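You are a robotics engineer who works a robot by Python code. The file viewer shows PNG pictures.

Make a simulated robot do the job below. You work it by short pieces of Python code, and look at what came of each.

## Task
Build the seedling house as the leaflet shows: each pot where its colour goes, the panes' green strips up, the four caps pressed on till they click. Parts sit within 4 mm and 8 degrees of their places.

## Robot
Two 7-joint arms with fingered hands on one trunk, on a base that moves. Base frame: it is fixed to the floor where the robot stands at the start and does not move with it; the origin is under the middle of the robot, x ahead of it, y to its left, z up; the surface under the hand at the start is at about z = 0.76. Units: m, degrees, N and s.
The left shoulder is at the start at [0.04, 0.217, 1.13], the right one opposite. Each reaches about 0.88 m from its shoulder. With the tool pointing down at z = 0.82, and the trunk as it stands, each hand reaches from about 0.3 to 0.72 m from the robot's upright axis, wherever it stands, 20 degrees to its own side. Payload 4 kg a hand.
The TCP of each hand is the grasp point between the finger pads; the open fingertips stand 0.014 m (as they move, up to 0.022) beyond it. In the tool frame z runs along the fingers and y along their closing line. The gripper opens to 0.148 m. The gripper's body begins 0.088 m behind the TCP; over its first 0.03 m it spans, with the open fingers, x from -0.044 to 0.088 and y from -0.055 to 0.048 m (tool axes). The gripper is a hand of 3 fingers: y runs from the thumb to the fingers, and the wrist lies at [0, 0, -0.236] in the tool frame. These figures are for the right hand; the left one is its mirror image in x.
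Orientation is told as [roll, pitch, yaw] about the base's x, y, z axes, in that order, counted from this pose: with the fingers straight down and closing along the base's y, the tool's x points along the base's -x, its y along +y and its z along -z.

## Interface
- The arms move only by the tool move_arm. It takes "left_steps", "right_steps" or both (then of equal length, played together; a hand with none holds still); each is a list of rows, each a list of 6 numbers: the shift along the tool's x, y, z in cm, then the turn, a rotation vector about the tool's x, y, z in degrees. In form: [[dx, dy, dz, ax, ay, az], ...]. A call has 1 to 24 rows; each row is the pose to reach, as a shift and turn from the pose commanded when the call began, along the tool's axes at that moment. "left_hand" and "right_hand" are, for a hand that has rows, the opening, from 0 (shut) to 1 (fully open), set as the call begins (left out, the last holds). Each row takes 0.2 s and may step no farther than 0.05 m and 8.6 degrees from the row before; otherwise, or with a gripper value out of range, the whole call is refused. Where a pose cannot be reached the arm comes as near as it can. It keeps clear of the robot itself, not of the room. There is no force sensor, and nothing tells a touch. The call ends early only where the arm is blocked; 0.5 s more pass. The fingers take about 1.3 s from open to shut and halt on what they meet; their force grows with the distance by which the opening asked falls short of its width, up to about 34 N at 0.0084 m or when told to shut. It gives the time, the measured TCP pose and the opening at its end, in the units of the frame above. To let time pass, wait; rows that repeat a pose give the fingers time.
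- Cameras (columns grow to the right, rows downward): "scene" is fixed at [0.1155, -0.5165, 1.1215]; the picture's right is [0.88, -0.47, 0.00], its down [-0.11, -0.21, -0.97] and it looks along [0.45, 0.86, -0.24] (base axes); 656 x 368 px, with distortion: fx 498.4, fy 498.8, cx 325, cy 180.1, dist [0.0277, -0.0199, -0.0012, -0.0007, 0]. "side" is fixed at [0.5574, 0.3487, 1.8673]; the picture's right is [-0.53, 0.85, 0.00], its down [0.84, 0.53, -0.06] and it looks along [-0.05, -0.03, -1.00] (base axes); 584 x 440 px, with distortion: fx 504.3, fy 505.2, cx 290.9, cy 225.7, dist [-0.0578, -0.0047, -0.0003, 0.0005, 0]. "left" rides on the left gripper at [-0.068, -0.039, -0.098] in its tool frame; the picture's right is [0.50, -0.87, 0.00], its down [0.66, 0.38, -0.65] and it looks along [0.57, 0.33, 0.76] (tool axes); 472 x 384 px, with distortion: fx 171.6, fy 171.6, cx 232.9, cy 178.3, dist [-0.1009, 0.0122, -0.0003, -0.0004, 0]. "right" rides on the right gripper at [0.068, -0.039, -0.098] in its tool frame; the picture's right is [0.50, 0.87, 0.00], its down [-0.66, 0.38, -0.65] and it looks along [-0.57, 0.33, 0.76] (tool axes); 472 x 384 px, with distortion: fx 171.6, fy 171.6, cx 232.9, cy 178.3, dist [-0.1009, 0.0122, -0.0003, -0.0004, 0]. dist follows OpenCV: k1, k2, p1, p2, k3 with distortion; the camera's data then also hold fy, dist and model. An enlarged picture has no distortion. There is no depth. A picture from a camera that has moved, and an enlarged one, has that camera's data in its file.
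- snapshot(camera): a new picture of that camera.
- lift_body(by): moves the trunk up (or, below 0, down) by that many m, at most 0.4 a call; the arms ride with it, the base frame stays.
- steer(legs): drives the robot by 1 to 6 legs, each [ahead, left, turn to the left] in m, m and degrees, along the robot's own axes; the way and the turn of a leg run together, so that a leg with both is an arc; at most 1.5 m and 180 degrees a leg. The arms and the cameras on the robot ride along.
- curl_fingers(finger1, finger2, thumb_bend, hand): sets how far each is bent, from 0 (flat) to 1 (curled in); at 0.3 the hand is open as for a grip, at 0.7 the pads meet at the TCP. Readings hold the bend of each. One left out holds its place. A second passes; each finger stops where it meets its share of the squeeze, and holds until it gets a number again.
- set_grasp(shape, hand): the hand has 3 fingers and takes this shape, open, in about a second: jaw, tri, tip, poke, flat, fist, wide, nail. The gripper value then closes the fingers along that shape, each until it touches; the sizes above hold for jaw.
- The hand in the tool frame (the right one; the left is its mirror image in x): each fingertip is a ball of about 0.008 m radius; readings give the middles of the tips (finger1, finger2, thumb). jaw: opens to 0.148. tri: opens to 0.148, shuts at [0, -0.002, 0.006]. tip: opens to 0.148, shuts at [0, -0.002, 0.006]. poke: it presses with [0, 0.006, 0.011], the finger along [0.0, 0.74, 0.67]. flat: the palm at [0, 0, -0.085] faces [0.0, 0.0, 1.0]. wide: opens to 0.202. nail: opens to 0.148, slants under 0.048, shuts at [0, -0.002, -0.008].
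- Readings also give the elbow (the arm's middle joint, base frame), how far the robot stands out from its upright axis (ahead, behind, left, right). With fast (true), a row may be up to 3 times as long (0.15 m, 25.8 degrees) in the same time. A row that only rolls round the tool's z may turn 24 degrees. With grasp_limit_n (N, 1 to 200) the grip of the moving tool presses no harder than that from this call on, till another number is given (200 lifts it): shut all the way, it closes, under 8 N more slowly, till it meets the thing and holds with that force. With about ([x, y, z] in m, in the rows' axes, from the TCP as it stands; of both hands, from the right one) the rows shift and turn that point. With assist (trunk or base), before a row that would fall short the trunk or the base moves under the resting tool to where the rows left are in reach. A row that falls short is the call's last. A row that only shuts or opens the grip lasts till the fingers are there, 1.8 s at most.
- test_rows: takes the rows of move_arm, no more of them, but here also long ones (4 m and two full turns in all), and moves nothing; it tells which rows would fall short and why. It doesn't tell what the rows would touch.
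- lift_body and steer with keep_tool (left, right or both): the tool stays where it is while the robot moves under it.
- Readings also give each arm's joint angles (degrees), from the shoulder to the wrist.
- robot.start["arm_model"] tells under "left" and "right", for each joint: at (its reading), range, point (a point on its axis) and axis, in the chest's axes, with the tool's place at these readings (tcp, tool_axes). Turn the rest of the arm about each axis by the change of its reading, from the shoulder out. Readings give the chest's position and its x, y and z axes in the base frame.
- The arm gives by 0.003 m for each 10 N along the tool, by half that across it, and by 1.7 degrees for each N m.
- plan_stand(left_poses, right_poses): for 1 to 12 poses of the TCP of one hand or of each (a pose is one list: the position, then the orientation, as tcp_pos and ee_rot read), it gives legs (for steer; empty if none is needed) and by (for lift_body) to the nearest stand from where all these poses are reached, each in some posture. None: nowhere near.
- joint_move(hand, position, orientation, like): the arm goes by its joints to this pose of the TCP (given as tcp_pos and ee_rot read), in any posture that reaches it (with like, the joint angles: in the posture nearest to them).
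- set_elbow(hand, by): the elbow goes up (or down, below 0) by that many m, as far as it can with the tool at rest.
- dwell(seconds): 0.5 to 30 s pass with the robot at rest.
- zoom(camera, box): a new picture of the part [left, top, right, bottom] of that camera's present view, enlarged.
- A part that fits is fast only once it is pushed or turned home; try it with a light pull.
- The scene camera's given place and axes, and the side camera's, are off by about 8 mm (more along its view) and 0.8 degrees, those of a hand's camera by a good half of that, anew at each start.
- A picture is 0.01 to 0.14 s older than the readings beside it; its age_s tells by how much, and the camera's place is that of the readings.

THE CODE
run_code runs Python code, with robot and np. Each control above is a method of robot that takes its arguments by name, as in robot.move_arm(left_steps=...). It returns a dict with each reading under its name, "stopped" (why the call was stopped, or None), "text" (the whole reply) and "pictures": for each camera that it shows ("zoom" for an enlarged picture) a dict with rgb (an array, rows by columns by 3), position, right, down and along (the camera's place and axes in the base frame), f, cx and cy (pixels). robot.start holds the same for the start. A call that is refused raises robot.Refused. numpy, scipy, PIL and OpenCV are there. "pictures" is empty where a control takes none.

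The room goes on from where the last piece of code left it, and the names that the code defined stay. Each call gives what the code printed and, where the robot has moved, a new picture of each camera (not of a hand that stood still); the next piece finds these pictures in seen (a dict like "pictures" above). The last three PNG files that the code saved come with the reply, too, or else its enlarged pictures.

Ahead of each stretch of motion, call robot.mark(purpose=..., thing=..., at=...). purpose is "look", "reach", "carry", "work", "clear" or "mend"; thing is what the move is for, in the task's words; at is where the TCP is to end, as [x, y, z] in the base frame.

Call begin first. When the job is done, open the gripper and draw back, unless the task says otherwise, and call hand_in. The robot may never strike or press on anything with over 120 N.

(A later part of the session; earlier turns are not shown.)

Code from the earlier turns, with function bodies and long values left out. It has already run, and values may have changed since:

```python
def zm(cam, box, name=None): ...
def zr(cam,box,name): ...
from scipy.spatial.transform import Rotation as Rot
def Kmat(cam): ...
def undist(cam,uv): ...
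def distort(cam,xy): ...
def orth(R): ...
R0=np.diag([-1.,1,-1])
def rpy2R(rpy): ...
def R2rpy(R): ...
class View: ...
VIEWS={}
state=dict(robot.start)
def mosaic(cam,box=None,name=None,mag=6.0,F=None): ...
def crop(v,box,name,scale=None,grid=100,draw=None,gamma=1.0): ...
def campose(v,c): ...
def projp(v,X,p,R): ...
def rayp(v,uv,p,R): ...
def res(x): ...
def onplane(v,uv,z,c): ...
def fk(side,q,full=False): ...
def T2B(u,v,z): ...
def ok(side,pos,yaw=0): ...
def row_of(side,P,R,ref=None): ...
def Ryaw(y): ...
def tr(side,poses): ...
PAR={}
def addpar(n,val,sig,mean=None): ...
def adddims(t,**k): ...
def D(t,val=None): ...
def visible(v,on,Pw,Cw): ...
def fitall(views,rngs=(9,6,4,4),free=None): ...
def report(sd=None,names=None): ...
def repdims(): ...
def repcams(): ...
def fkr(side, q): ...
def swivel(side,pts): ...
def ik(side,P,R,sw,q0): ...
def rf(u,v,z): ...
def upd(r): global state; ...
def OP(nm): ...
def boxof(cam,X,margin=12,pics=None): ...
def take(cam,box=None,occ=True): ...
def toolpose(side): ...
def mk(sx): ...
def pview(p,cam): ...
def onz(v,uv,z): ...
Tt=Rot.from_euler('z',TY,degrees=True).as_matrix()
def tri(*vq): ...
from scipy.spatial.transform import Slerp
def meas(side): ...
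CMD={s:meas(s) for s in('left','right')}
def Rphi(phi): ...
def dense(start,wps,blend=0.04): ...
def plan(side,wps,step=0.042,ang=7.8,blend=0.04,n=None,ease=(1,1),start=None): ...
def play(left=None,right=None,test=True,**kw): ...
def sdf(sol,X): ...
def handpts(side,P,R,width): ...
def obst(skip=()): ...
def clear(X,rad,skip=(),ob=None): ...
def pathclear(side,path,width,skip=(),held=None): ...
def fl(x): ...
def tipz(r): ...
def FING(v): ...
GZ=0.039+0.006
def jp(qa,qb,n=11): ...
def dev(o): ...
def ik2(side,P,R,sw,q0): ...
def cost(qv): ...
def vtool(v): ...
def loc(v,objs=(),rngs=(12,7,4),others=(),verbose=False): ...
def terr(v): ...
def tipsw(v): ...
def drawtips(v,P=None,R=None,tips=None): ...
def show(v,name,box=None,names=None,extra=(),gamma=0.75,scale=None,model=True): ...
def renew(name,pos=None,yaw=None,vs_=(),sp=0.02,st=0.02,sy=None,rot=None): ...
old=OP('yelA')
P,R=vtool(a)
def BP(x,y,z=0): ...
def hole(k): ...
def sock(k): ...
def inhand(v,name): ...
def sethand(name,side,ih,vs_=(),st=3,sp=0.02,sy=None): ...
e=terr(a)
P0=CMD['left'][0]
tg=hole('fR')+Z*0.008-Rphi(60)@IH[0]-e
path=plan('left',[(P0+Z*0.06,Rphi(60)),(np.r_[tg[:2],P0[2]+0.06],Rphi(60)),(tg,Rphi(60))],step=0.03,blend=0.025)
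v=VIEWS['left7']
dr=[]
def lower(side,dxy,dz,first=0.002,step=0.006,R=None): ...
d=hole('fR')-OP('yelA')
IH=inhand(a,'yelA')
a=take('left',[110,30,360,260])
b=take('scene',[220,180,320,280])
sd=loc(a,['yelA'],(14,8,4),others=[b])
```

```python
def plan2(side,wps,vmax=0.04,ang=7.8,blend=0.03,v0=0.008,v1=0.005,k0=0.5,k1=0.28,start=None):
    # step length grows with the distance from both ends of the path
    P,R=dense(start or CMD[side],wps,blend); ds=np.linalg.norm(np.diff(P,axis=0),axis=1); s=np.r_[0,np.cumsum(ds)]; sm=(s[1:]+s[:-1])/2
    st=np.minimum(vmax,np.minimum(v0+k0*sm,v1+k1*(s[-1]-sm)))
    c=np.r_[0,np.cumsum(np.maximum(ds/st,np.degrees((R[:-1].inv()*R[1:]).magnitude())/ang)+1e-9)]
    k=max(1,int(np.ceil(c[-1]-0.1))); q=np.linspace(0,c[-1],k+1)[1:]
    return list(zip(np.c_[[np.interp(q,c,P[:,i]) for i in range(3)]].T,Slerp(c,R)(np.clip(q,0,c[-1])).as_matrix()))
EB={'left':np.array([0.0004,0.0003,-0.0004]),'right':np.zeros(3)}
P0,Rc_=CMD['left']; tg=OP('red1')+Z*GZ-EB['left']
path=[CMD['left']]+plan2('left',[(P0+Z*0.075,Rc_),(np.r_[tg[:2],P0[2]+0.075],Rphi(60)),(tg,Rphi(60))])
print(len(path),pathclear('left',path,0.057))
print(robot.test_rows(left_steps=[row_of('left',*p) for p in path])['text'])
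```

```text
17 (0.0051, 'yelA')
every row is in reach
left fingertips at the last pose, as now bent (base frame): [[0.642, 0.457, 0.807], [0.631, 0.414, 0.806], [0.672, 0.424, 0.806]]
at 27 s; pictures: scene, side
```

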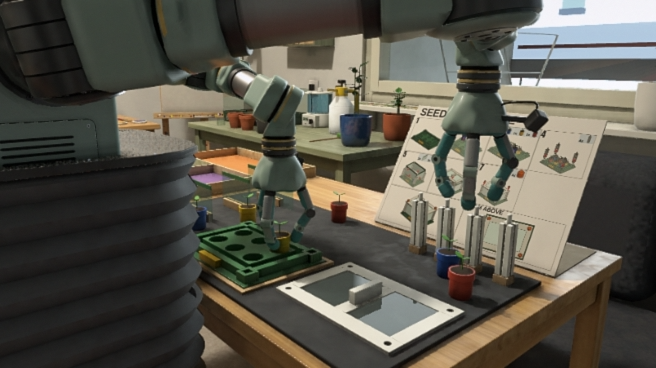

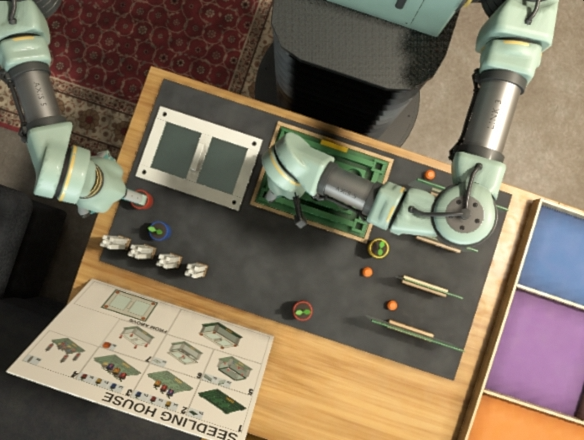

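```python
robot.mark(purpose='clear',thing='yellow pot',at=fl(P0))
r=play(left=path[:1],left_hand=0.39)
robot.mark(purpose='reach',thing='red pot',at=fl(tg))
r=play(left=path[1:])
a=take('left',[130,40,340,250]); b=take('scene',[240,170,380,270]); old=OP('red1'); renew('red1',vs_=(a,b),st=0.1); renew('yelA',vs_=(a,b),st=2)
sd=loc(a,['red1','yelA'],(14,8,4),others=[b]); report(sd,['red1','yelA']); print('moved (u,v,z) mm',Tt.T@(OP('red1')-old)*1000,'yelA to hole',(hole('fR')-OP('yelA'))*1000); terr(a)
P,R=vtool(a); print('pot rel tool',R.T@(OP('red1')+Z*GZ-P)*1000)
show(b,'b.png')
```

```text
left rows 1 t 28.4 at [0.4359 0.2685 0.8192] err mm [ 1.2  0.  -0.1] deg [-0.12 -0.14  0.11] width 0.0571 q [88.5, 7.7, -103.1, 104.6, 112.8, -93.5, -84.2]
left rows 16 t 32.7 at [0.6484 0.4307 0.8108] err mm [ 0.3 -0.5 -1.1] deg [-0.07 -0.05  0.12] width 0.0573 q [81.8, 3.1, -89.3, 38.5, 115.2, -101.0, -143.0]
red1   [0.6485 0.4316 0.7665] uv [0.7322 0.266 ] tilt [ 0.   -0.02] yaw -0.00 ('sd', array([0.13, 0.22, 0.11]))
yelA   [0.4336 0.2662 0.7754] uv [0.4843 0.1561] tilt [-0.2  -0.07] yaw 0.05 ('sd', array([1.28, 3.09, 1.15]))
moved (u,v,z) mm [-0.0015  0.0681 -0.0322] yelA to hole [-0.2741  3.0901 15.744 ]
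tool - cmd: mm [ 0.73 -0.72 -1.25] deg [-0.06 -0.06  0.08]
pot rel tool [-0.9474  0.6318 -0.8153]
at 33 s; pictures: scene, left, side, b.png
```

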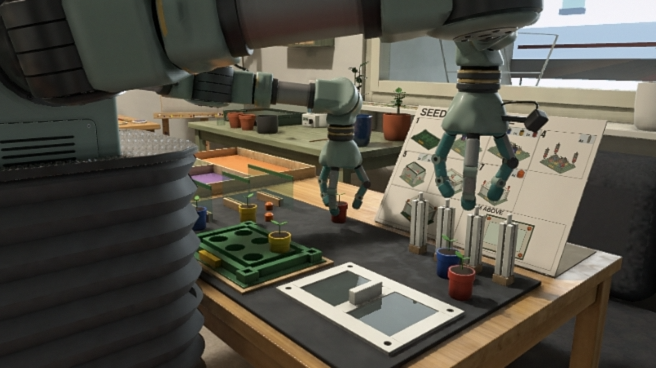

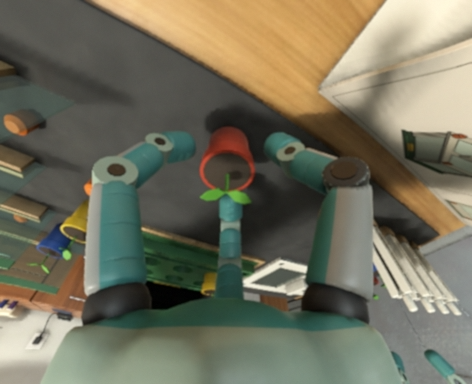

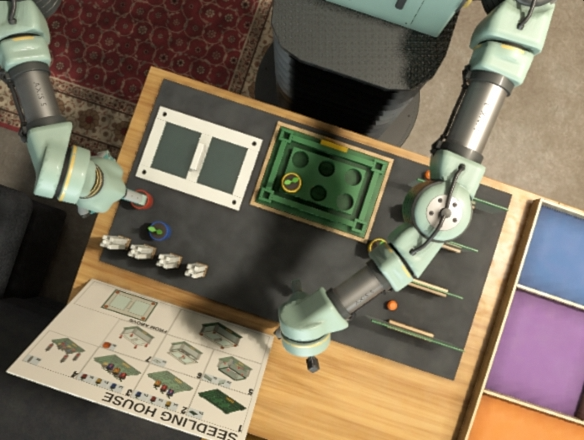

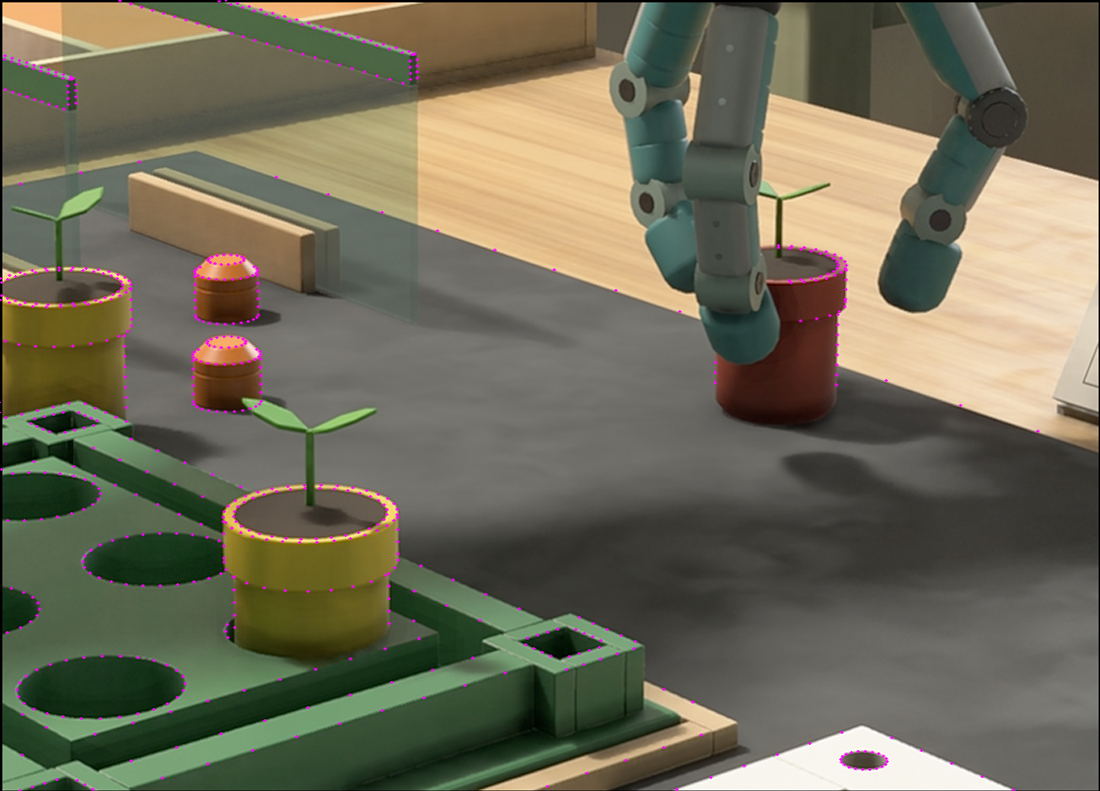

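```python
def refit(names,cams=(('side',None),('scene',None)),st=2,rngs=(10,6,4),margin=14):
    X=np.vstack([OP(n)+np.array(o) for n in names for o in((0,0,0),(0,0,0.05),(.02,.02,0),(-.02,-.02,0),(.02,-.02,0),(-.02,.02,0))])
    vv=[take(c,bx or boxof(c,X,margin)) for c,bx in cams]
    for n in names: renew(n,vs_=vv,st=st)
    for rg in rngs:
        for v in vv: find(v,rg)
        sd=solve(vv,[CUR[n] for n in names]+['n_'+v.name for v in vv],iters=4)
    report(sd,names); return vv
refit(['yelA']); print('yelA to hole',(hole('fR')-OP('yelA'))*1000)
def grip_look(side,nm,lim=10,box=[130,40,340,250],scene=True,st=3):
    r=play(**{side:[CMD[side]],side+'_hand':0.0,'grasp_limit_n':lim})
    a=take(side,box); vv=[take('scene',boxof('scene',[OP(nm),OP(nm)+Z*0.06],25))] if scene else []
    old=OP(nm); renew(nm,vs_=[a]+vv,st=st); sd=loc(a,[nm],(16,8,4),others=vv); report(sd,[nm]); terr(a)
    ih=inhand(a,nm); print('moved',(OP(nm)-old)*1000,'in hand',ih[0]*1000,'axis',ih[1][:,2],state[side+'_fingertips']); return ih,a
def carry_pot(side,nm,k,phi,IH,lift=0.065,via=()):
    P0,Rc_=CMD[side]; tg=hole(k)+Z*0.008-Rphi(phi)@IH[0]-EB[side]; zt=P0[2]+lift
    path=plan2(side,[(P0+Z*lift,Rc_)]+list(via)+[(np.r_[tg[:2],zt],Rphi(phi)),(tg,Rphi(phi))],blend=0.025,v1=0.006,k1=0.35)
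    ob=obst([nm]); cl=min([clear(np.array([P+R@IH[0]+Z*z+0.012*np.array([np.cos(t_),np.sin(t_),0]) for z in(0.008,0.037) for t_ in np.arange(0,6.28,0.5)]),0.008,ob=ob) for P,R in path],key=lambda a:a[0])
    print('rows',len(path),'pot clear',cl,'hand clear',pathclear(side,path,0.04,[nm])); return path,tg
def look_pot(side,nm,k,IH):
    sethand(nm,side,IH); a=take(side,[110,30,360,260]); b=take('scene',boxof('scene',[OP(nm),OP(nm)+Z*0.06],28))
    sd=loc(a,[nm],(14,8,4),others=[b]); report(sd,[nm]); e=terr(a); ih=inhand(a,nm); print('in hand',ih[0]*1000,'was',IH[0]*1000,'to hole',(hole(k)-OP(nm))*1000)
    return ih,a,b,e
IH,a=grip_look('left','red1')
path,tg=carry_pot('left','red1','fM',60,IH)
robot.mark(purpose='carry',thing='red pot',at=fl(tg-Z*0.024))
r=play(left=path)
IH,a,b,e=look_pot('left','red1','fM',IH); show(a,'a.png'); show(b,'b.png')
```

```text
yelA   [0.4336 0.2661 0.7754] uv [0.4842 0.156 ] tilt [-0.16 -0.03] yaw 0.05 ('sd', array([0.19, 0.22, 0.08]))
yelA to hole [-0.2087  3.1986 15.6856]
left rows 1 t 34.1 at [0.6479 0.4309 0.8109] err mm [-0.2 -0.4 -1. ] deg [-0.07 -0.04  0.12] width 0.0359 q [81.9, 3.3, -89.3, 38.9, 115.2, -101.0, -142.8]
red1   [0.6484 0.4308 0.7671] uv [0.7319 0.2652] tilt [-0.93  0.78] yaw -0.00 ('sd', array([0.27, 0.37, 0.15]))
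tool - cmd: mm [ 0.23 -0.82 -1.24] deg [-0.07 -0.02  0.08]
moved [-0.0547 -0.8177  0.578 ] in hand [-0.4247  0.0401 43.6123] axis [-0.0183 -0.0093 -0.9998] [[-0.0243, 0.0132, 0.0059], [0.02, 0.0132, 0.0049], [-0.0003, -0.0252, 0.0056]]
rows 13 pot clear (0.0084, 'base') hand clear (0.0241, 'yelA')
left rows 13 t 37.7 at [0.4193 0.3265 0.8434] err mm [ 0.7 -0.6  0.2] deg [-0.25  0.15  0.14] width 0.0362 q [90.8, 17.5, -101.8, 113.2, 114.9, -95.5, -85.2]
red1   [0.4187 0.3276 0.7995] uv [0.4843 0.2192] tilt [-0.78  0.91] yaw 0.06 ('sd', array([0.21, 0.24, 0.1 ]))
tool - cmd: mm [ 0.59  0.46 -0.15] deg [-0.15  0.16  0.09]
in hand [ 0.0096  0.4627 43.4958] was [-0.4247  0.0401 43.6123] to hole [ 0.459   0.2508 -8.3679]
at 38 s; pictures: scene, left, side, a.png, b.png
```

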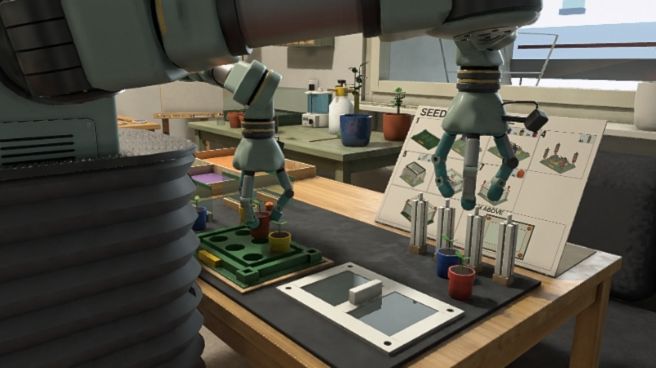

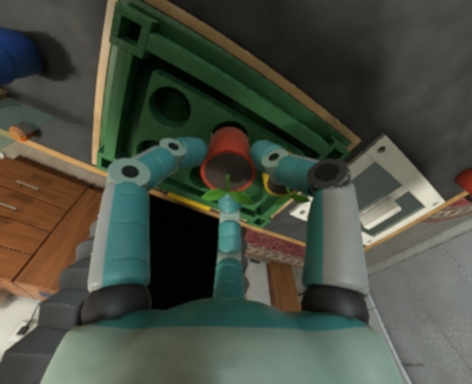

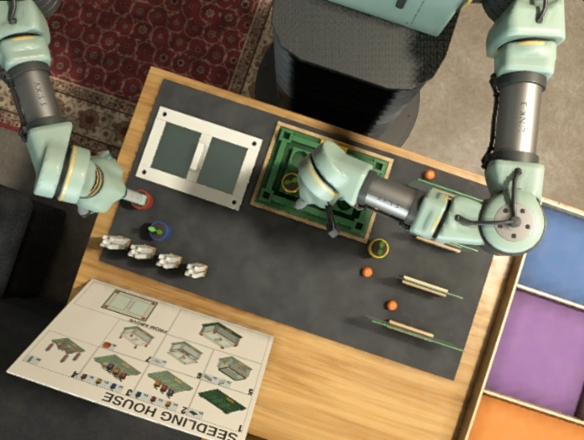

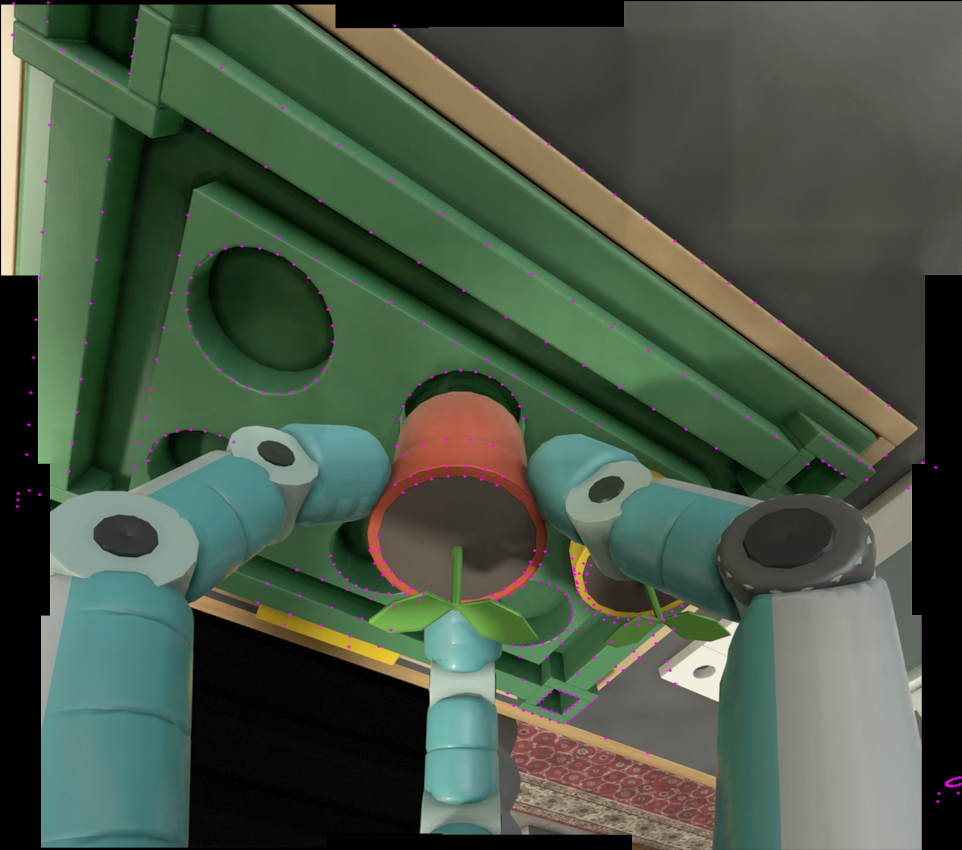

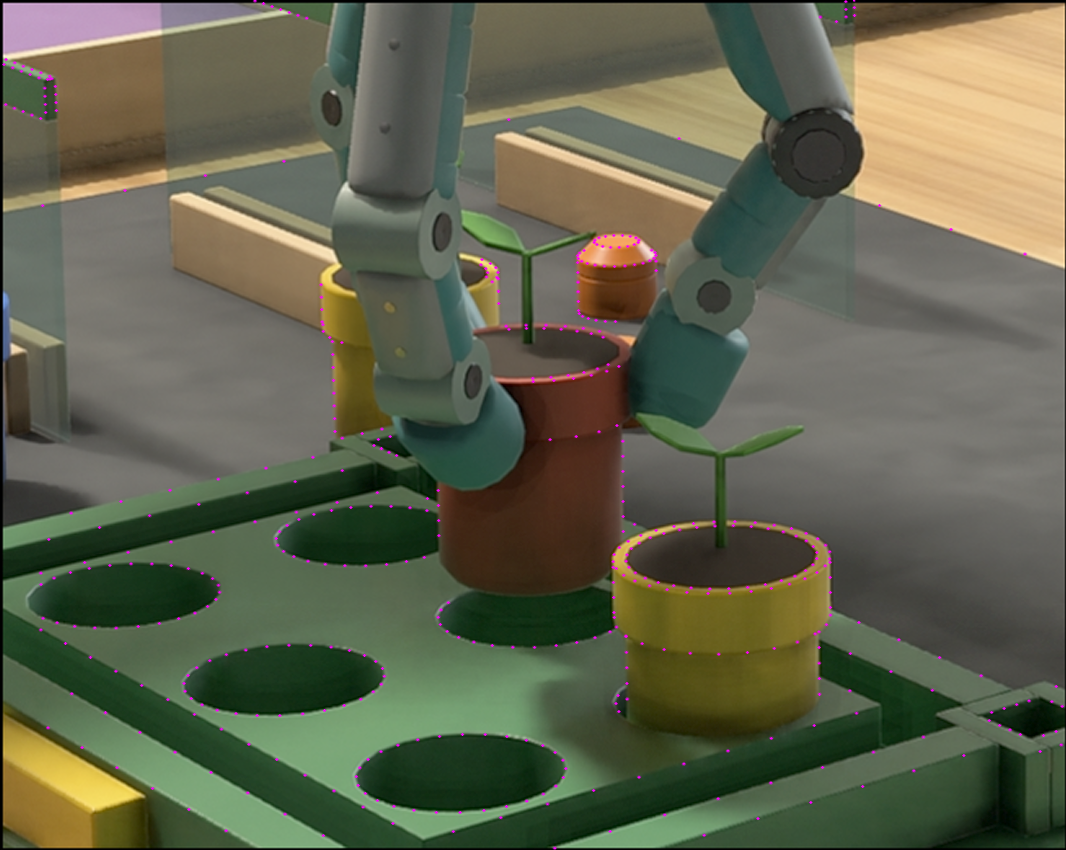

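```python
d=hole('fM')-OP('red1')
r=play(left=lower('left',d*0.7,-d[2]+0.0158))
IH,a,b,e=look_pot('left','red1','fM',IH)
robot.mark(purpose='clear',thing='red pot',at=fl(CMD['left'][0]))
r=play(left=[CMD['left']],left_hand=0.39)
_,a,b,e=look_pot('left','red1','fM',IH); show(a,'a.png'); show(b,'b.png')
```

```text
left rows 5 t 39.2 at [0.4191 0.3276 0.8178] err mm [ 0.1  0.3 -1.2] deg [-0.19  0.04  0.13] width 0.0362 q [87.8, 17.4, -102.7, 112.4, 111.3, -94.7, -85.5]
red1   [0.4184 0.3272 0.7755] uv [0.484  0.2189] tilt [-0.91  0.58] yaw 0.10 ('sd', array([0.31, 0.29, 0.11]))
tool - cmd: mm [-0.23  0.02  0.11] deg [-0.2   0.13  0.06]
in hand [ 0.0086  0.2018 43.5372] was [ 0.0096  0.4627 43.4958] to hole [ 0.681   0.6254 15.5779]
left rows 1 t 40.3 at [0.4191 0.3277 0.8181] err mm [ 0.1  0.4 -0.8] deg [-0.18  0.01  0.12] width 0.0571 q [87.8, 17.4, -102.7, 112.4, 111.3, -94.8, -85.5]
red1   [0.4189 0.3278 0.7745] uv [0.4846 0.2194] tilt [-0.3   0.28] yaw 0.16 ('sd', array([0.24, 0.24, 0.08]))
tool - cmd: mm [-0.29  0.15  0.33] deg [-0.2   0.09  0.07]
in hand [-0.6276 -0.1144 44.779 ] was [ 0.0086  0.2018 43.5372] to hole [ 0.2353 -0.0248 16.6109]
at 40 s; pictures: scene, left, side, a.png, b.png
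```

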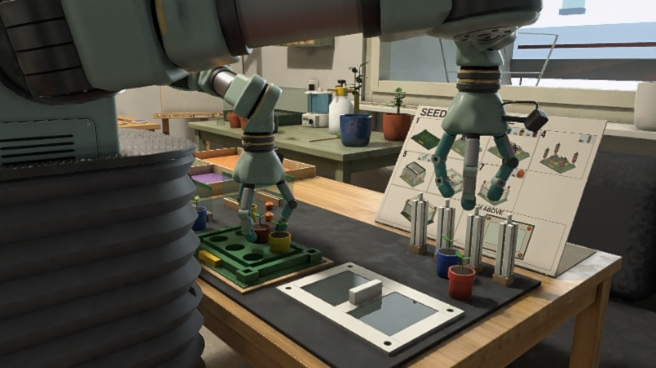

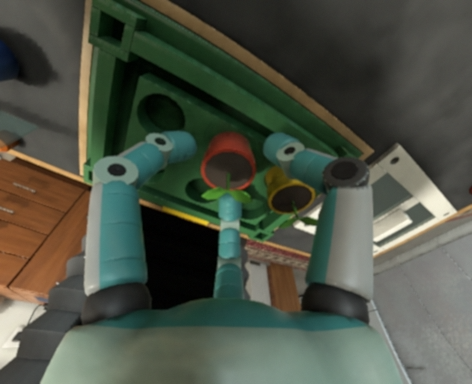

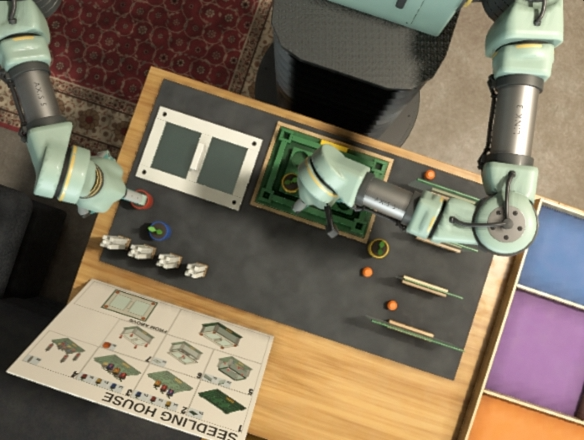

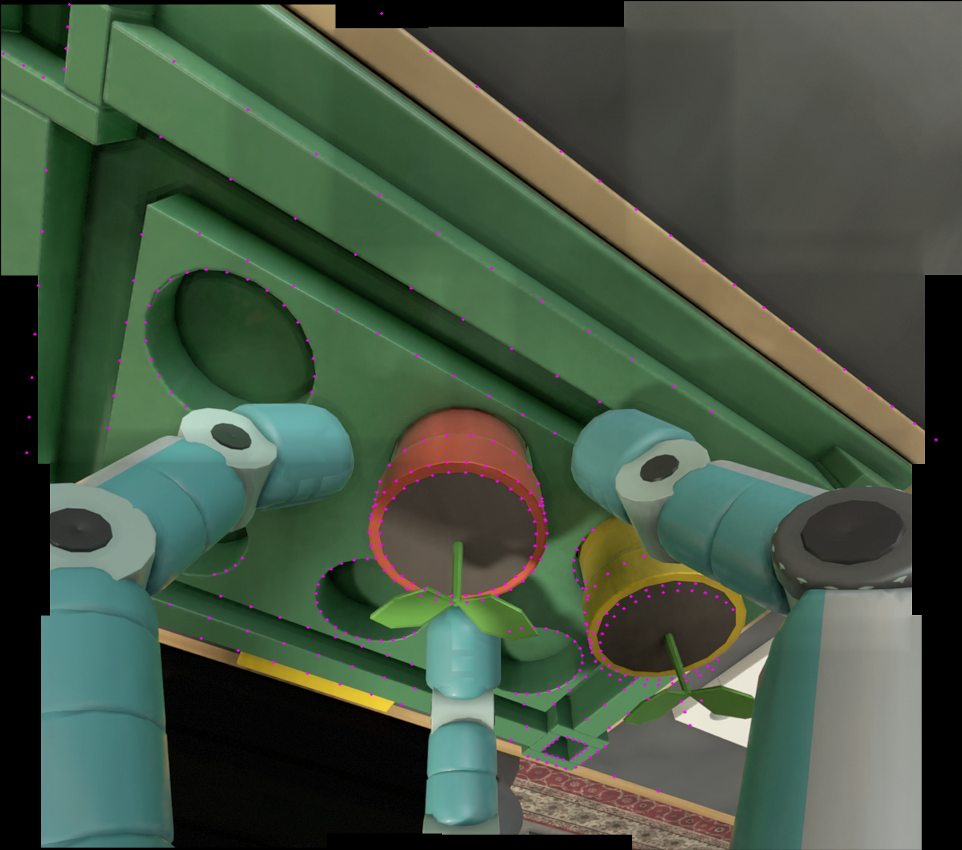

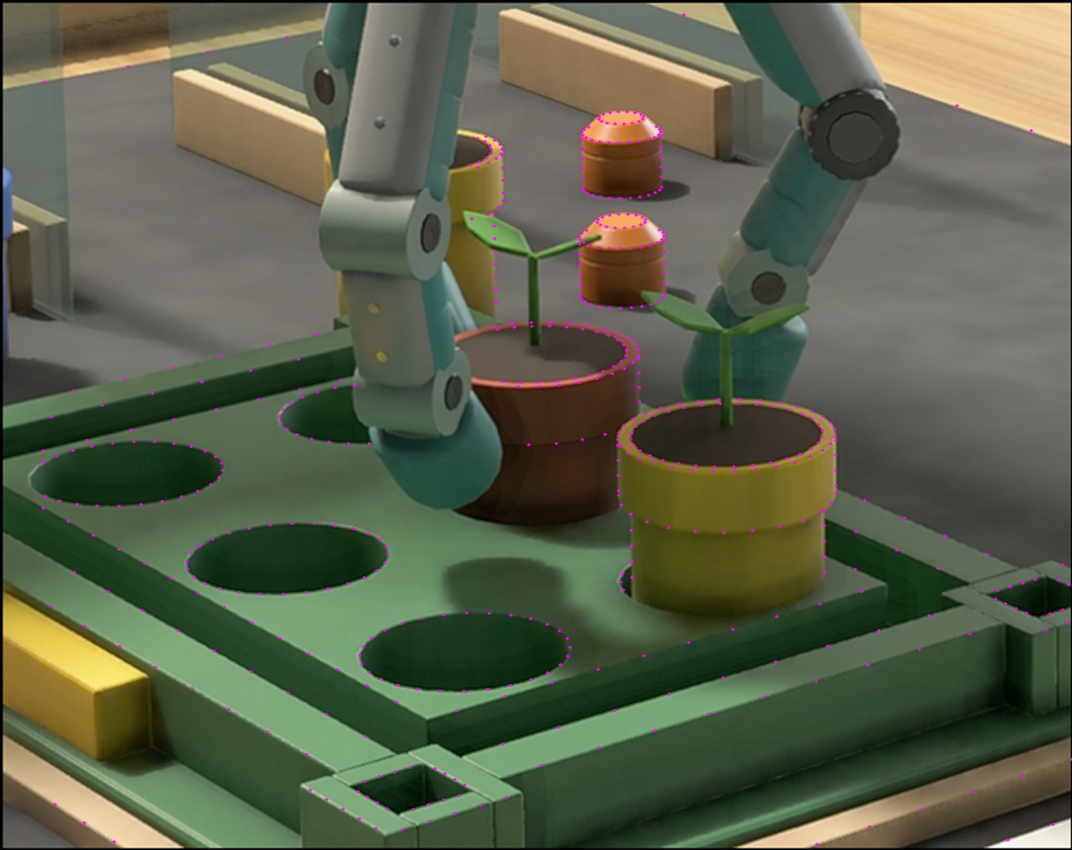

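```python
def fitq(vv,on):
    n=0;g=0
    for v in vv:
        o=search(v,on,4)
        if o is None: continue
        r,_=blockres(v,on,o,PAR['c_'+v.cam],PAR.get('n_'+v.name,np.zeros(6)),PAR[on],PAR['dim_'+OT[on]])
        g+=np.exp(-0.5*(r/1.2)**2).sum(); n+=o['nvis']
    return g,n
def msfit(vv,nm,offs=None,rngs=(8,5,3),d=0.002):
    on=CUR[nm]; x0=PAR[on].copy(); res_=[]
    for o in offs or [(0,0,0),(d,0,0),(-d,0,0),(0,d,0),(0,-d,0),(0,0,d/2),(0,0,-d/2)]:
        PAR[on]=x0.copy(); PAR[on][:len(o)]+=o
        for rg in rngs:
            for v in vv: v.obs[on]=search(v,on,rg)
            sd=solve(vv,[on],iters=3)
        g,n=fitq(vv,on); res_.append((g,n,PAR[on].copy(),sd))
    res_.sort(key=lambda a:-a[0]); PAR[on]=res_[0][2]
    for v in vv: v.obs[on]=search(v,on,rngs[-1])
    print(nm,'fit',[f'{g:.0f}/{n}' for g,n,_,_ in res_]); return res_[0][3]
renew('yelA',vs_=(a,b),st=1); sd=msfit([a,b],'yelA',rngs=(14,8,4)); report(sd,['yelA']); print((hole('fR')-OP('yelA'))*1000)
show(a,'a.png',box=[800,700,1500,1400])
```

```text
yelA fit ['131/155', '102/158', '102/158', '102/158', '100/158', '96/158', '43/151']
yelA   [0.4345 0.2685 0.7745] uv [0.4857 0.1581] tilt [-0.05  0.01] yaw 0.05 ('sd', array([0.16, 0.16, 0.05]))
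[-1.1587  0.7854 16.5934]
at 40 s; pictures: a.png
```

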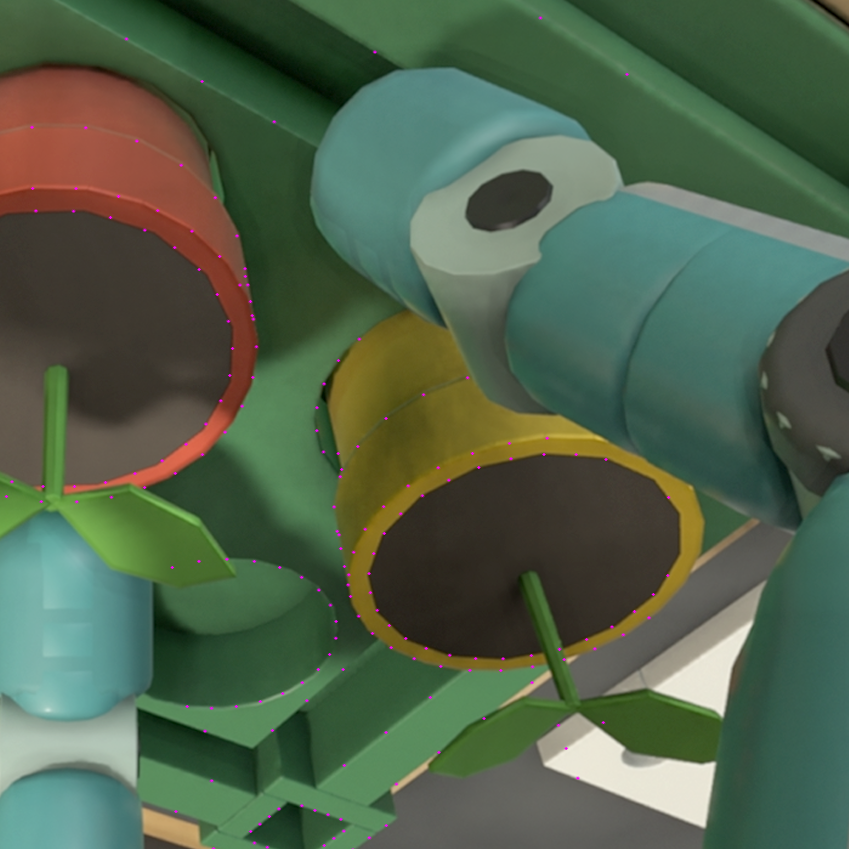

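```python
def reach_pot(side,nm,phi,lift=0.078,w=0.057,via=()):
    P0,Rc_=CMD[side]; tg=OP(nm)+Z*GZ-EB[side]; zt=P0[2]+lift
    path=plan2(side,[(P0+Z*lift,Rc_)]+list(via)+[(np.r_[tg[:2],zt],Rphi(phi)),(tg,Rphi(phi))],blend=0.025)
    print('rows',len(path),'clear',pathclear(side,path,w),pathclear(side,path[5:],w,[nm])); return path,tg
def look_grasp(side,nm):
    a=take(side,[110,30,360,260]); old=OP(nm); loc(a); e=terr(a)
    P,R=vtool(a); print('pot rel tool',R.T@(OP(nm)+Z*GZ-P)*1000,'fit',fitq([a],CUR[nm])); return a
path,tg=reach_pot('left','blue1',75)
robot.mark(purpose='reach',thing='blue pot',at=fl(tg))
r=play(left=path)
a=look_grasp('left','blue1'); show(a,'a.png')
```

```text
rows 15 clear (0.0052, 'blue1') (0.0117, 'pane1')
left rows 15 t 43.9 at [0.3465 0.5224 0.8109] err mm [ 0.5  0.6 -1. ] deg [-0.16  0.09 -0.09] width 0.0578 q [87.1, 52.2, -104.6, 127.9, 106.0, -94.0, -89.6]
tool - cmd: mm [-0.38  1.04 -0.72] deg [-0.14  0.11 -0.15]
pot rel tool [ 0.7173 -0.8011 -0.3164] fit (np.float64(69.55846438776636), 88)
at 44 s; pictures: scene, left, side, a.png
```

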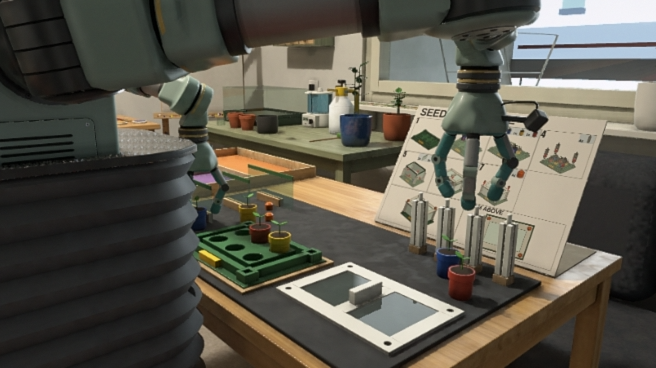

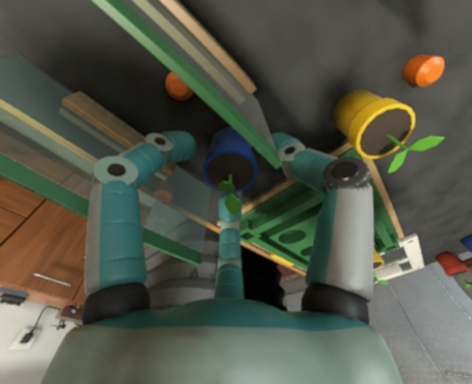

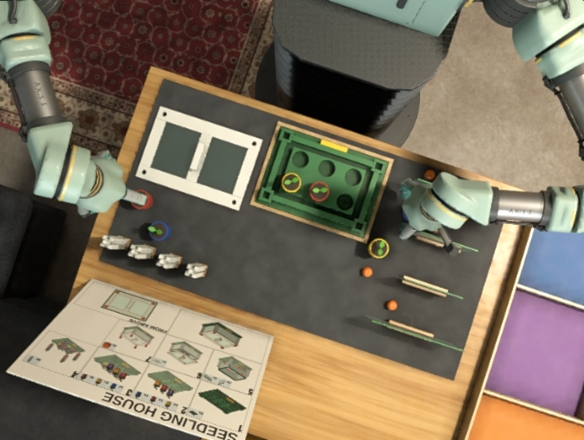

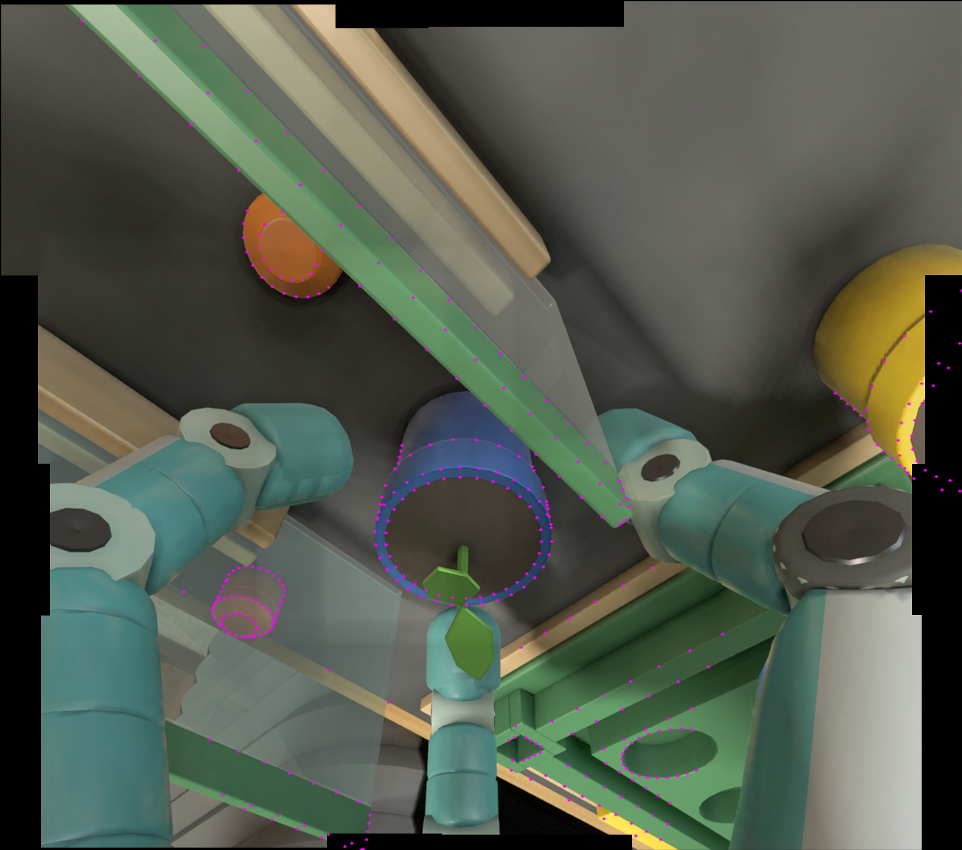

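```python
IH,a=grip_look('left','blue1',scene=False,st=1)
path,tg=carry_pot('left','blue1','fL',68,IH)
robot.mark(purpose='carry',thing='blue pot',at=fl(tg-Z*0.024))
r=play(left=path)
IH,a,b,e=look_pot('left','blue1','fL',IH); show(a,'a.png'); show(b,'b.png')
```

```text
left rows 1 t 45.3 at [0.3474 0.5217 0.8115] err mm [ 1.4 -0.1 -0.4] deg [-0.18  0.1   0.06] width 0.0376 q [87.1, 52.1, -104.6, 127.7, 106.1, -94.0, -89.5]
blue1  [0.3448 0.5238 0.7673] uv [0.4589 0.4273] tilt [0.18 0.42] yaw 0.00 ('sd', array([0.7 , 0.82, 0.58]))
tool - cmd: mm [ 0.41  1.08 -0.47] deg [-0.16  0.18  0.08]
moved [-1.5899  1.6306  0.7641] in hand [-0.942   1.4884 44.167 ] axis [ 0.0058 -0.0043 -1.    ] [[-0.0234, 0.0133, 0.0052], [0.02, 0.012, 0.0056], [-0.0006, -0.0263, 0.0054]]
rows 11 pot clear (0.0084, 'base') hand clear (0.0119, 'pane2')
left rows 11 t 48.1 at [0.4049 0.384  0.8436] err mm [-1.  -0.8 -0. ] deg [-0.12  0.07 -0.08] width 0.0375 q [91.7, 26.9, -102.9, 118.8, 113.9, -95.0, -81.2]
blue1  [0.4066 0.3867 0.7995] uv [0.4866 0.2795] tilt [ 1.12 -3.45] yaw -7.17 ('sd', array([0.24, 0.32, 0.14]))
tool - cmd: mm [-1.18 -0.12  0.2 ] deg [-0.09  0.12 -0.06]
in hand [-2.305  -1.7392 44.3401] was [-0.942   1.4884 44.167 ] to hole [-1.719  -0.3912 -8.4163]
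at 48 s; pictures: scene, left, side, a.png, b.png
```

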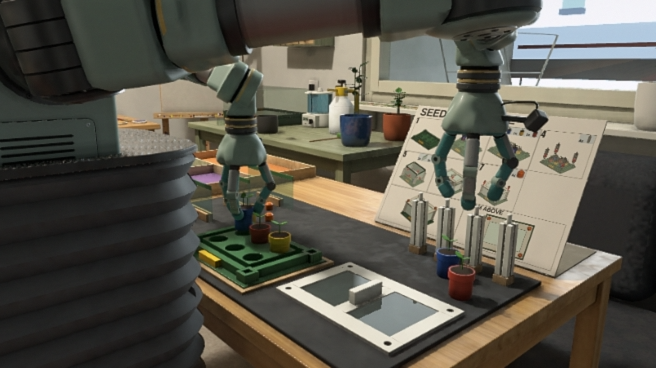

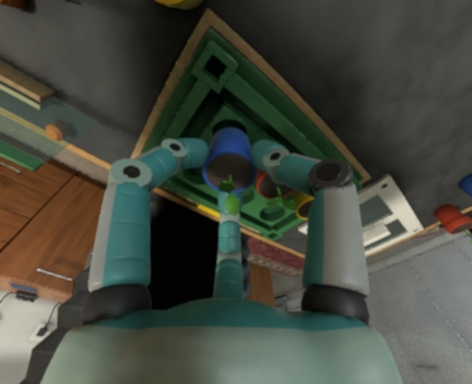

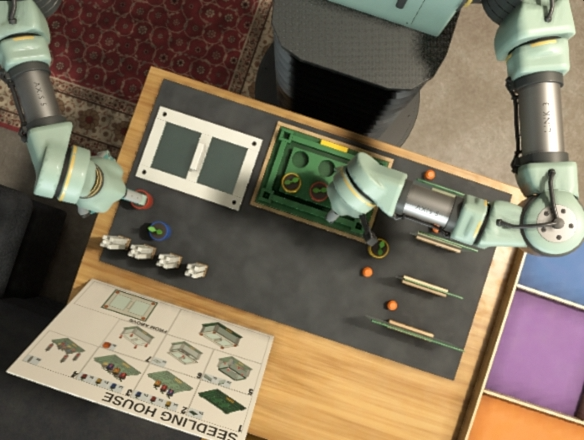

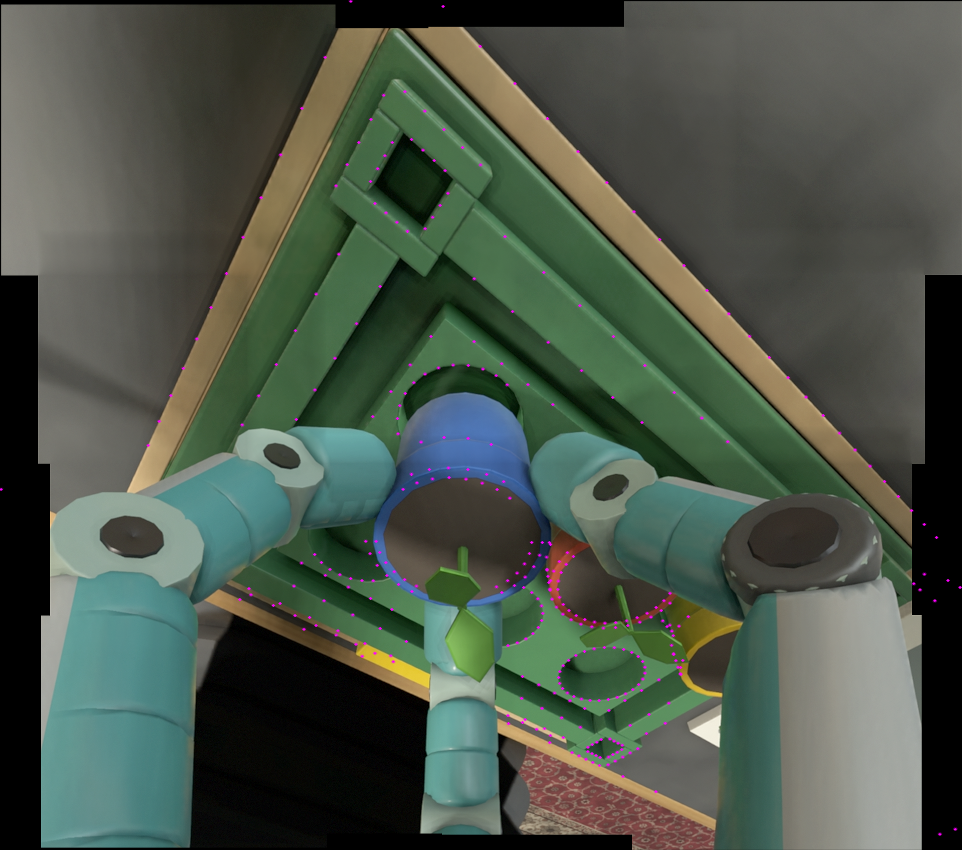

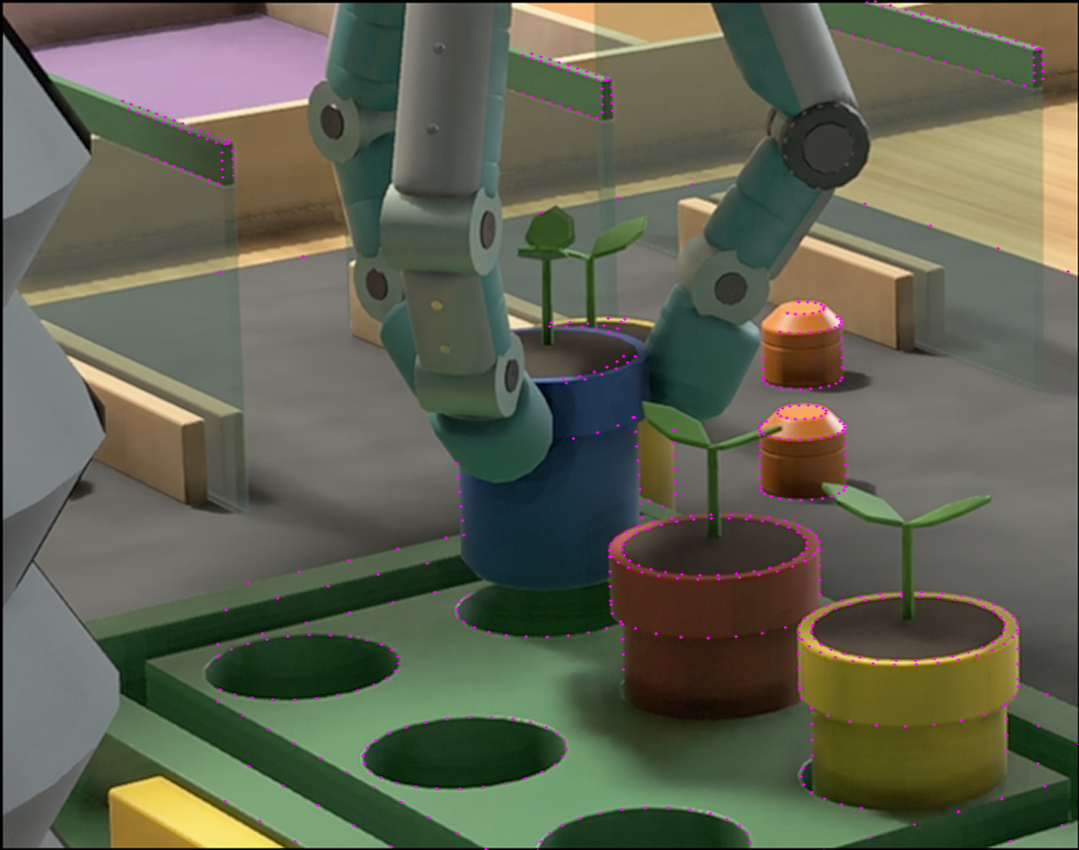

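```python
NOM=(np.array([0,0.0003,0.044]),R0.copy())
def nomih(side): return (NOM[0],meas(side)[1].T)
def refit_held(side,nm,a,others):
    sethand(nm,side,nomih(side),vs_=[a]+others,st=1,sp=0.003); sd=msfit([a]+others,nm,rngs=(9,5,3),d=0.0012); report(sd,[nm]); return inhand(a,nm)
def look_pot(side,nm,k):
    sethand(nm,side,nomih(side)); a=take(side,[110,30,360,260]); b=take('scene',boxof('scene',[OP(nm),OP(nm)+Z*0.06],28))
    for rg in(12,7,4):
        find(a,rg,[n for n in CUR if n!=nm]); solve([a],['n_'+a.name])
    ih=refit_held(side,nm,a,[b]); e=terr(a); print('in hand',ih[0]*1000,'to hole',(hole(k)-OP(nm))*1000)
    return ih,a,b,e
IH=refit_held('left','blue1',a,[b]); print('in hand',IH[0]*1000,'to hole',(hole('fL')-OP('blue1'))*1000); show(a,'a.png',box=[450,450,1150,1150])
```

```text
blue1 fit ['72/83', '72/83', '72/83', '72/83', '72/83', '68/84', '67/82']
blue1  [0.4048 0.3841 0.7999] uv [0.4842 0.2775] tilt [-0.03  0.61] yaw 0.00 ('sd', array([0.2 , 0.27, 0.11]))
in hand [ 0.4645 -0.2641 44.0006] to hole [ 0.1432  2.1333 -8.7637]
at 48 s; pictures: a.png
```

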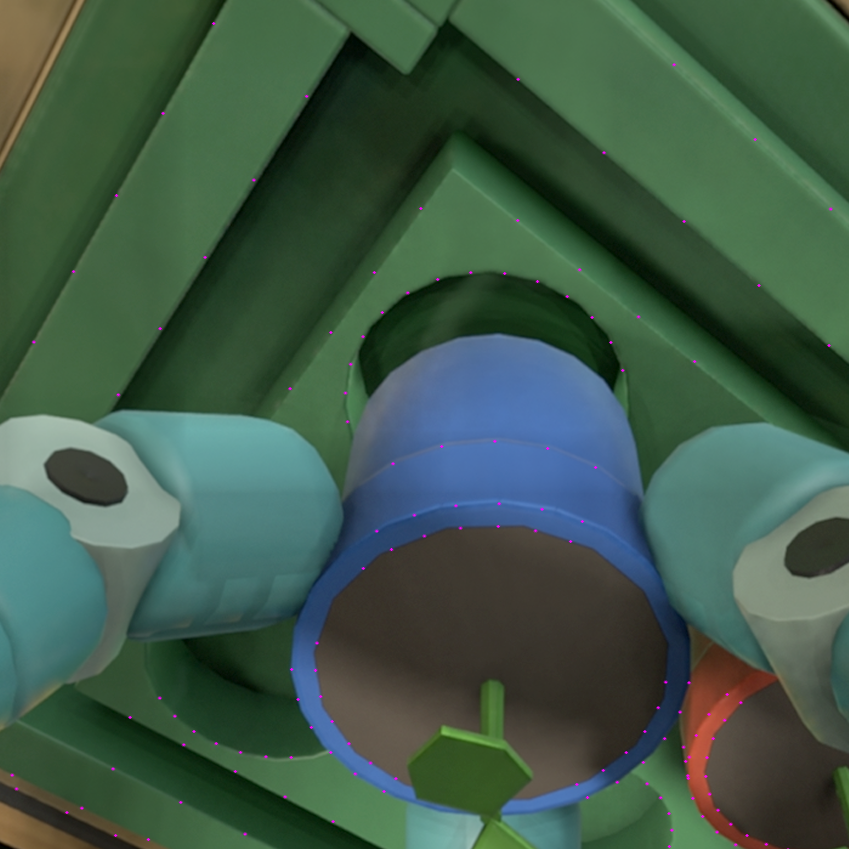

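```python
def seat_pot(side,nm,k,e,label,open_=0.39):
    d=hole(k)-OP(nm); r=play(**{side:lower(side,d+0.7*e,-d[2]+0.0164)})
    IH,a,b,e=look_pot(side,nm,k); d=hole(k)-OP(nm)
    assert np.hypot(*d[:2])<0.002 and d[2]>0.015,'not seated'
    robot.mark(purpose='clear',thing=label,at=fl(CMD[side][0]))
    r=play(**{side:[CMD[side]],side+'_hand':open_})
    return look_pot(side,nm,k)
_,a,b,e=seat_pot('left','blue1','fL',terr(a),'blue pot')
path,tg=reach_pot('left','yelB',50)
robot.mark(purpose='reach',thing='yellow pot',at=fl(tg))
r=play(left=path)
a=look_grasp('left','yelB'); show(a,'a.png')
```

```text
tool - cmd: mm [-1.18 -0.12  0.2 ] deg [-0.09  0.12 -0.06]
left rows 5 t 49.5 at [0.4058 0.3889 0.8187] err mm [0.6 2.  0.2] deg [-0.11  0.09 -0.04] width 0.0372 q [88.3, 27.3, -103.6, 117.8, 110.0, -94.2, -82.2]
blue1 fit ['64/71', '64/71', '61/71', '60/72', '60/72', '33/72', '31/71']
blue1  [0.4054 0.3872 0.775 ] uv [0.4855 0.2803] tilt [-0.78  0.84] yaw 0.00 ('sd', array([0.27, 0.28, 0.11]))
tool - cmd: mm [0.17 1.14 0.29] deg [-0.14  0.14 -0.04]
in hand [ 0.6875 -0.2675 43.8139] to hole [-0.4838 -0.9125 16.1146]
left rows 1 t 50.8 at [0.4078 0.3879 0.8173] err mm [ 2.6  1.1 -1.2] deg [-0.03  0.08 -0.05] width 0.0578 q [88.2, 27.2, -103.6, 117.7, 109.9, -94.2, -82.2]
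blue1 fit ['96/125', '95/124', '94/124', '93/124', '91/124', '50/125', '43/125']
blue1  [0.4079 0.3877 0.7745] uv [0.4881 0.2802] tilt [-0.08  0.1 ] yaw -0.00 ('sd', array([0.25, 0.23, 0.09]))
tool - cmd: mm [ 2.83  1.6  -0.49] deg [-0.07  0.16 -0.05]
in hand [ 0.6715 -0.1676 43.5012] to hole [-3.032  -1.4671 16.5858]
rows 13 clear (0.0032, 'blue1') (0.0191, 'base')
left rows 13 t 53.8 at [0.4535 0.4977 0.8112] err mm [ 1.3  0.1 -0.7] deg [-0.1  -0.14 -0.11] width 0.0583 q [83.0, 39.3, -95.9, 106.1, 111.4, -98.6, -122.2]
tool - cmd: mm [ 0.68  1.   -0.5 ] deg [-0.11 -0.16 -0.11]
pot rel tool [ 0.756  -0.0607 -0.1036] fit (np.float64(79.6781546328331), 91)
at 54 s; pictures: scene, left, side, a.png
```

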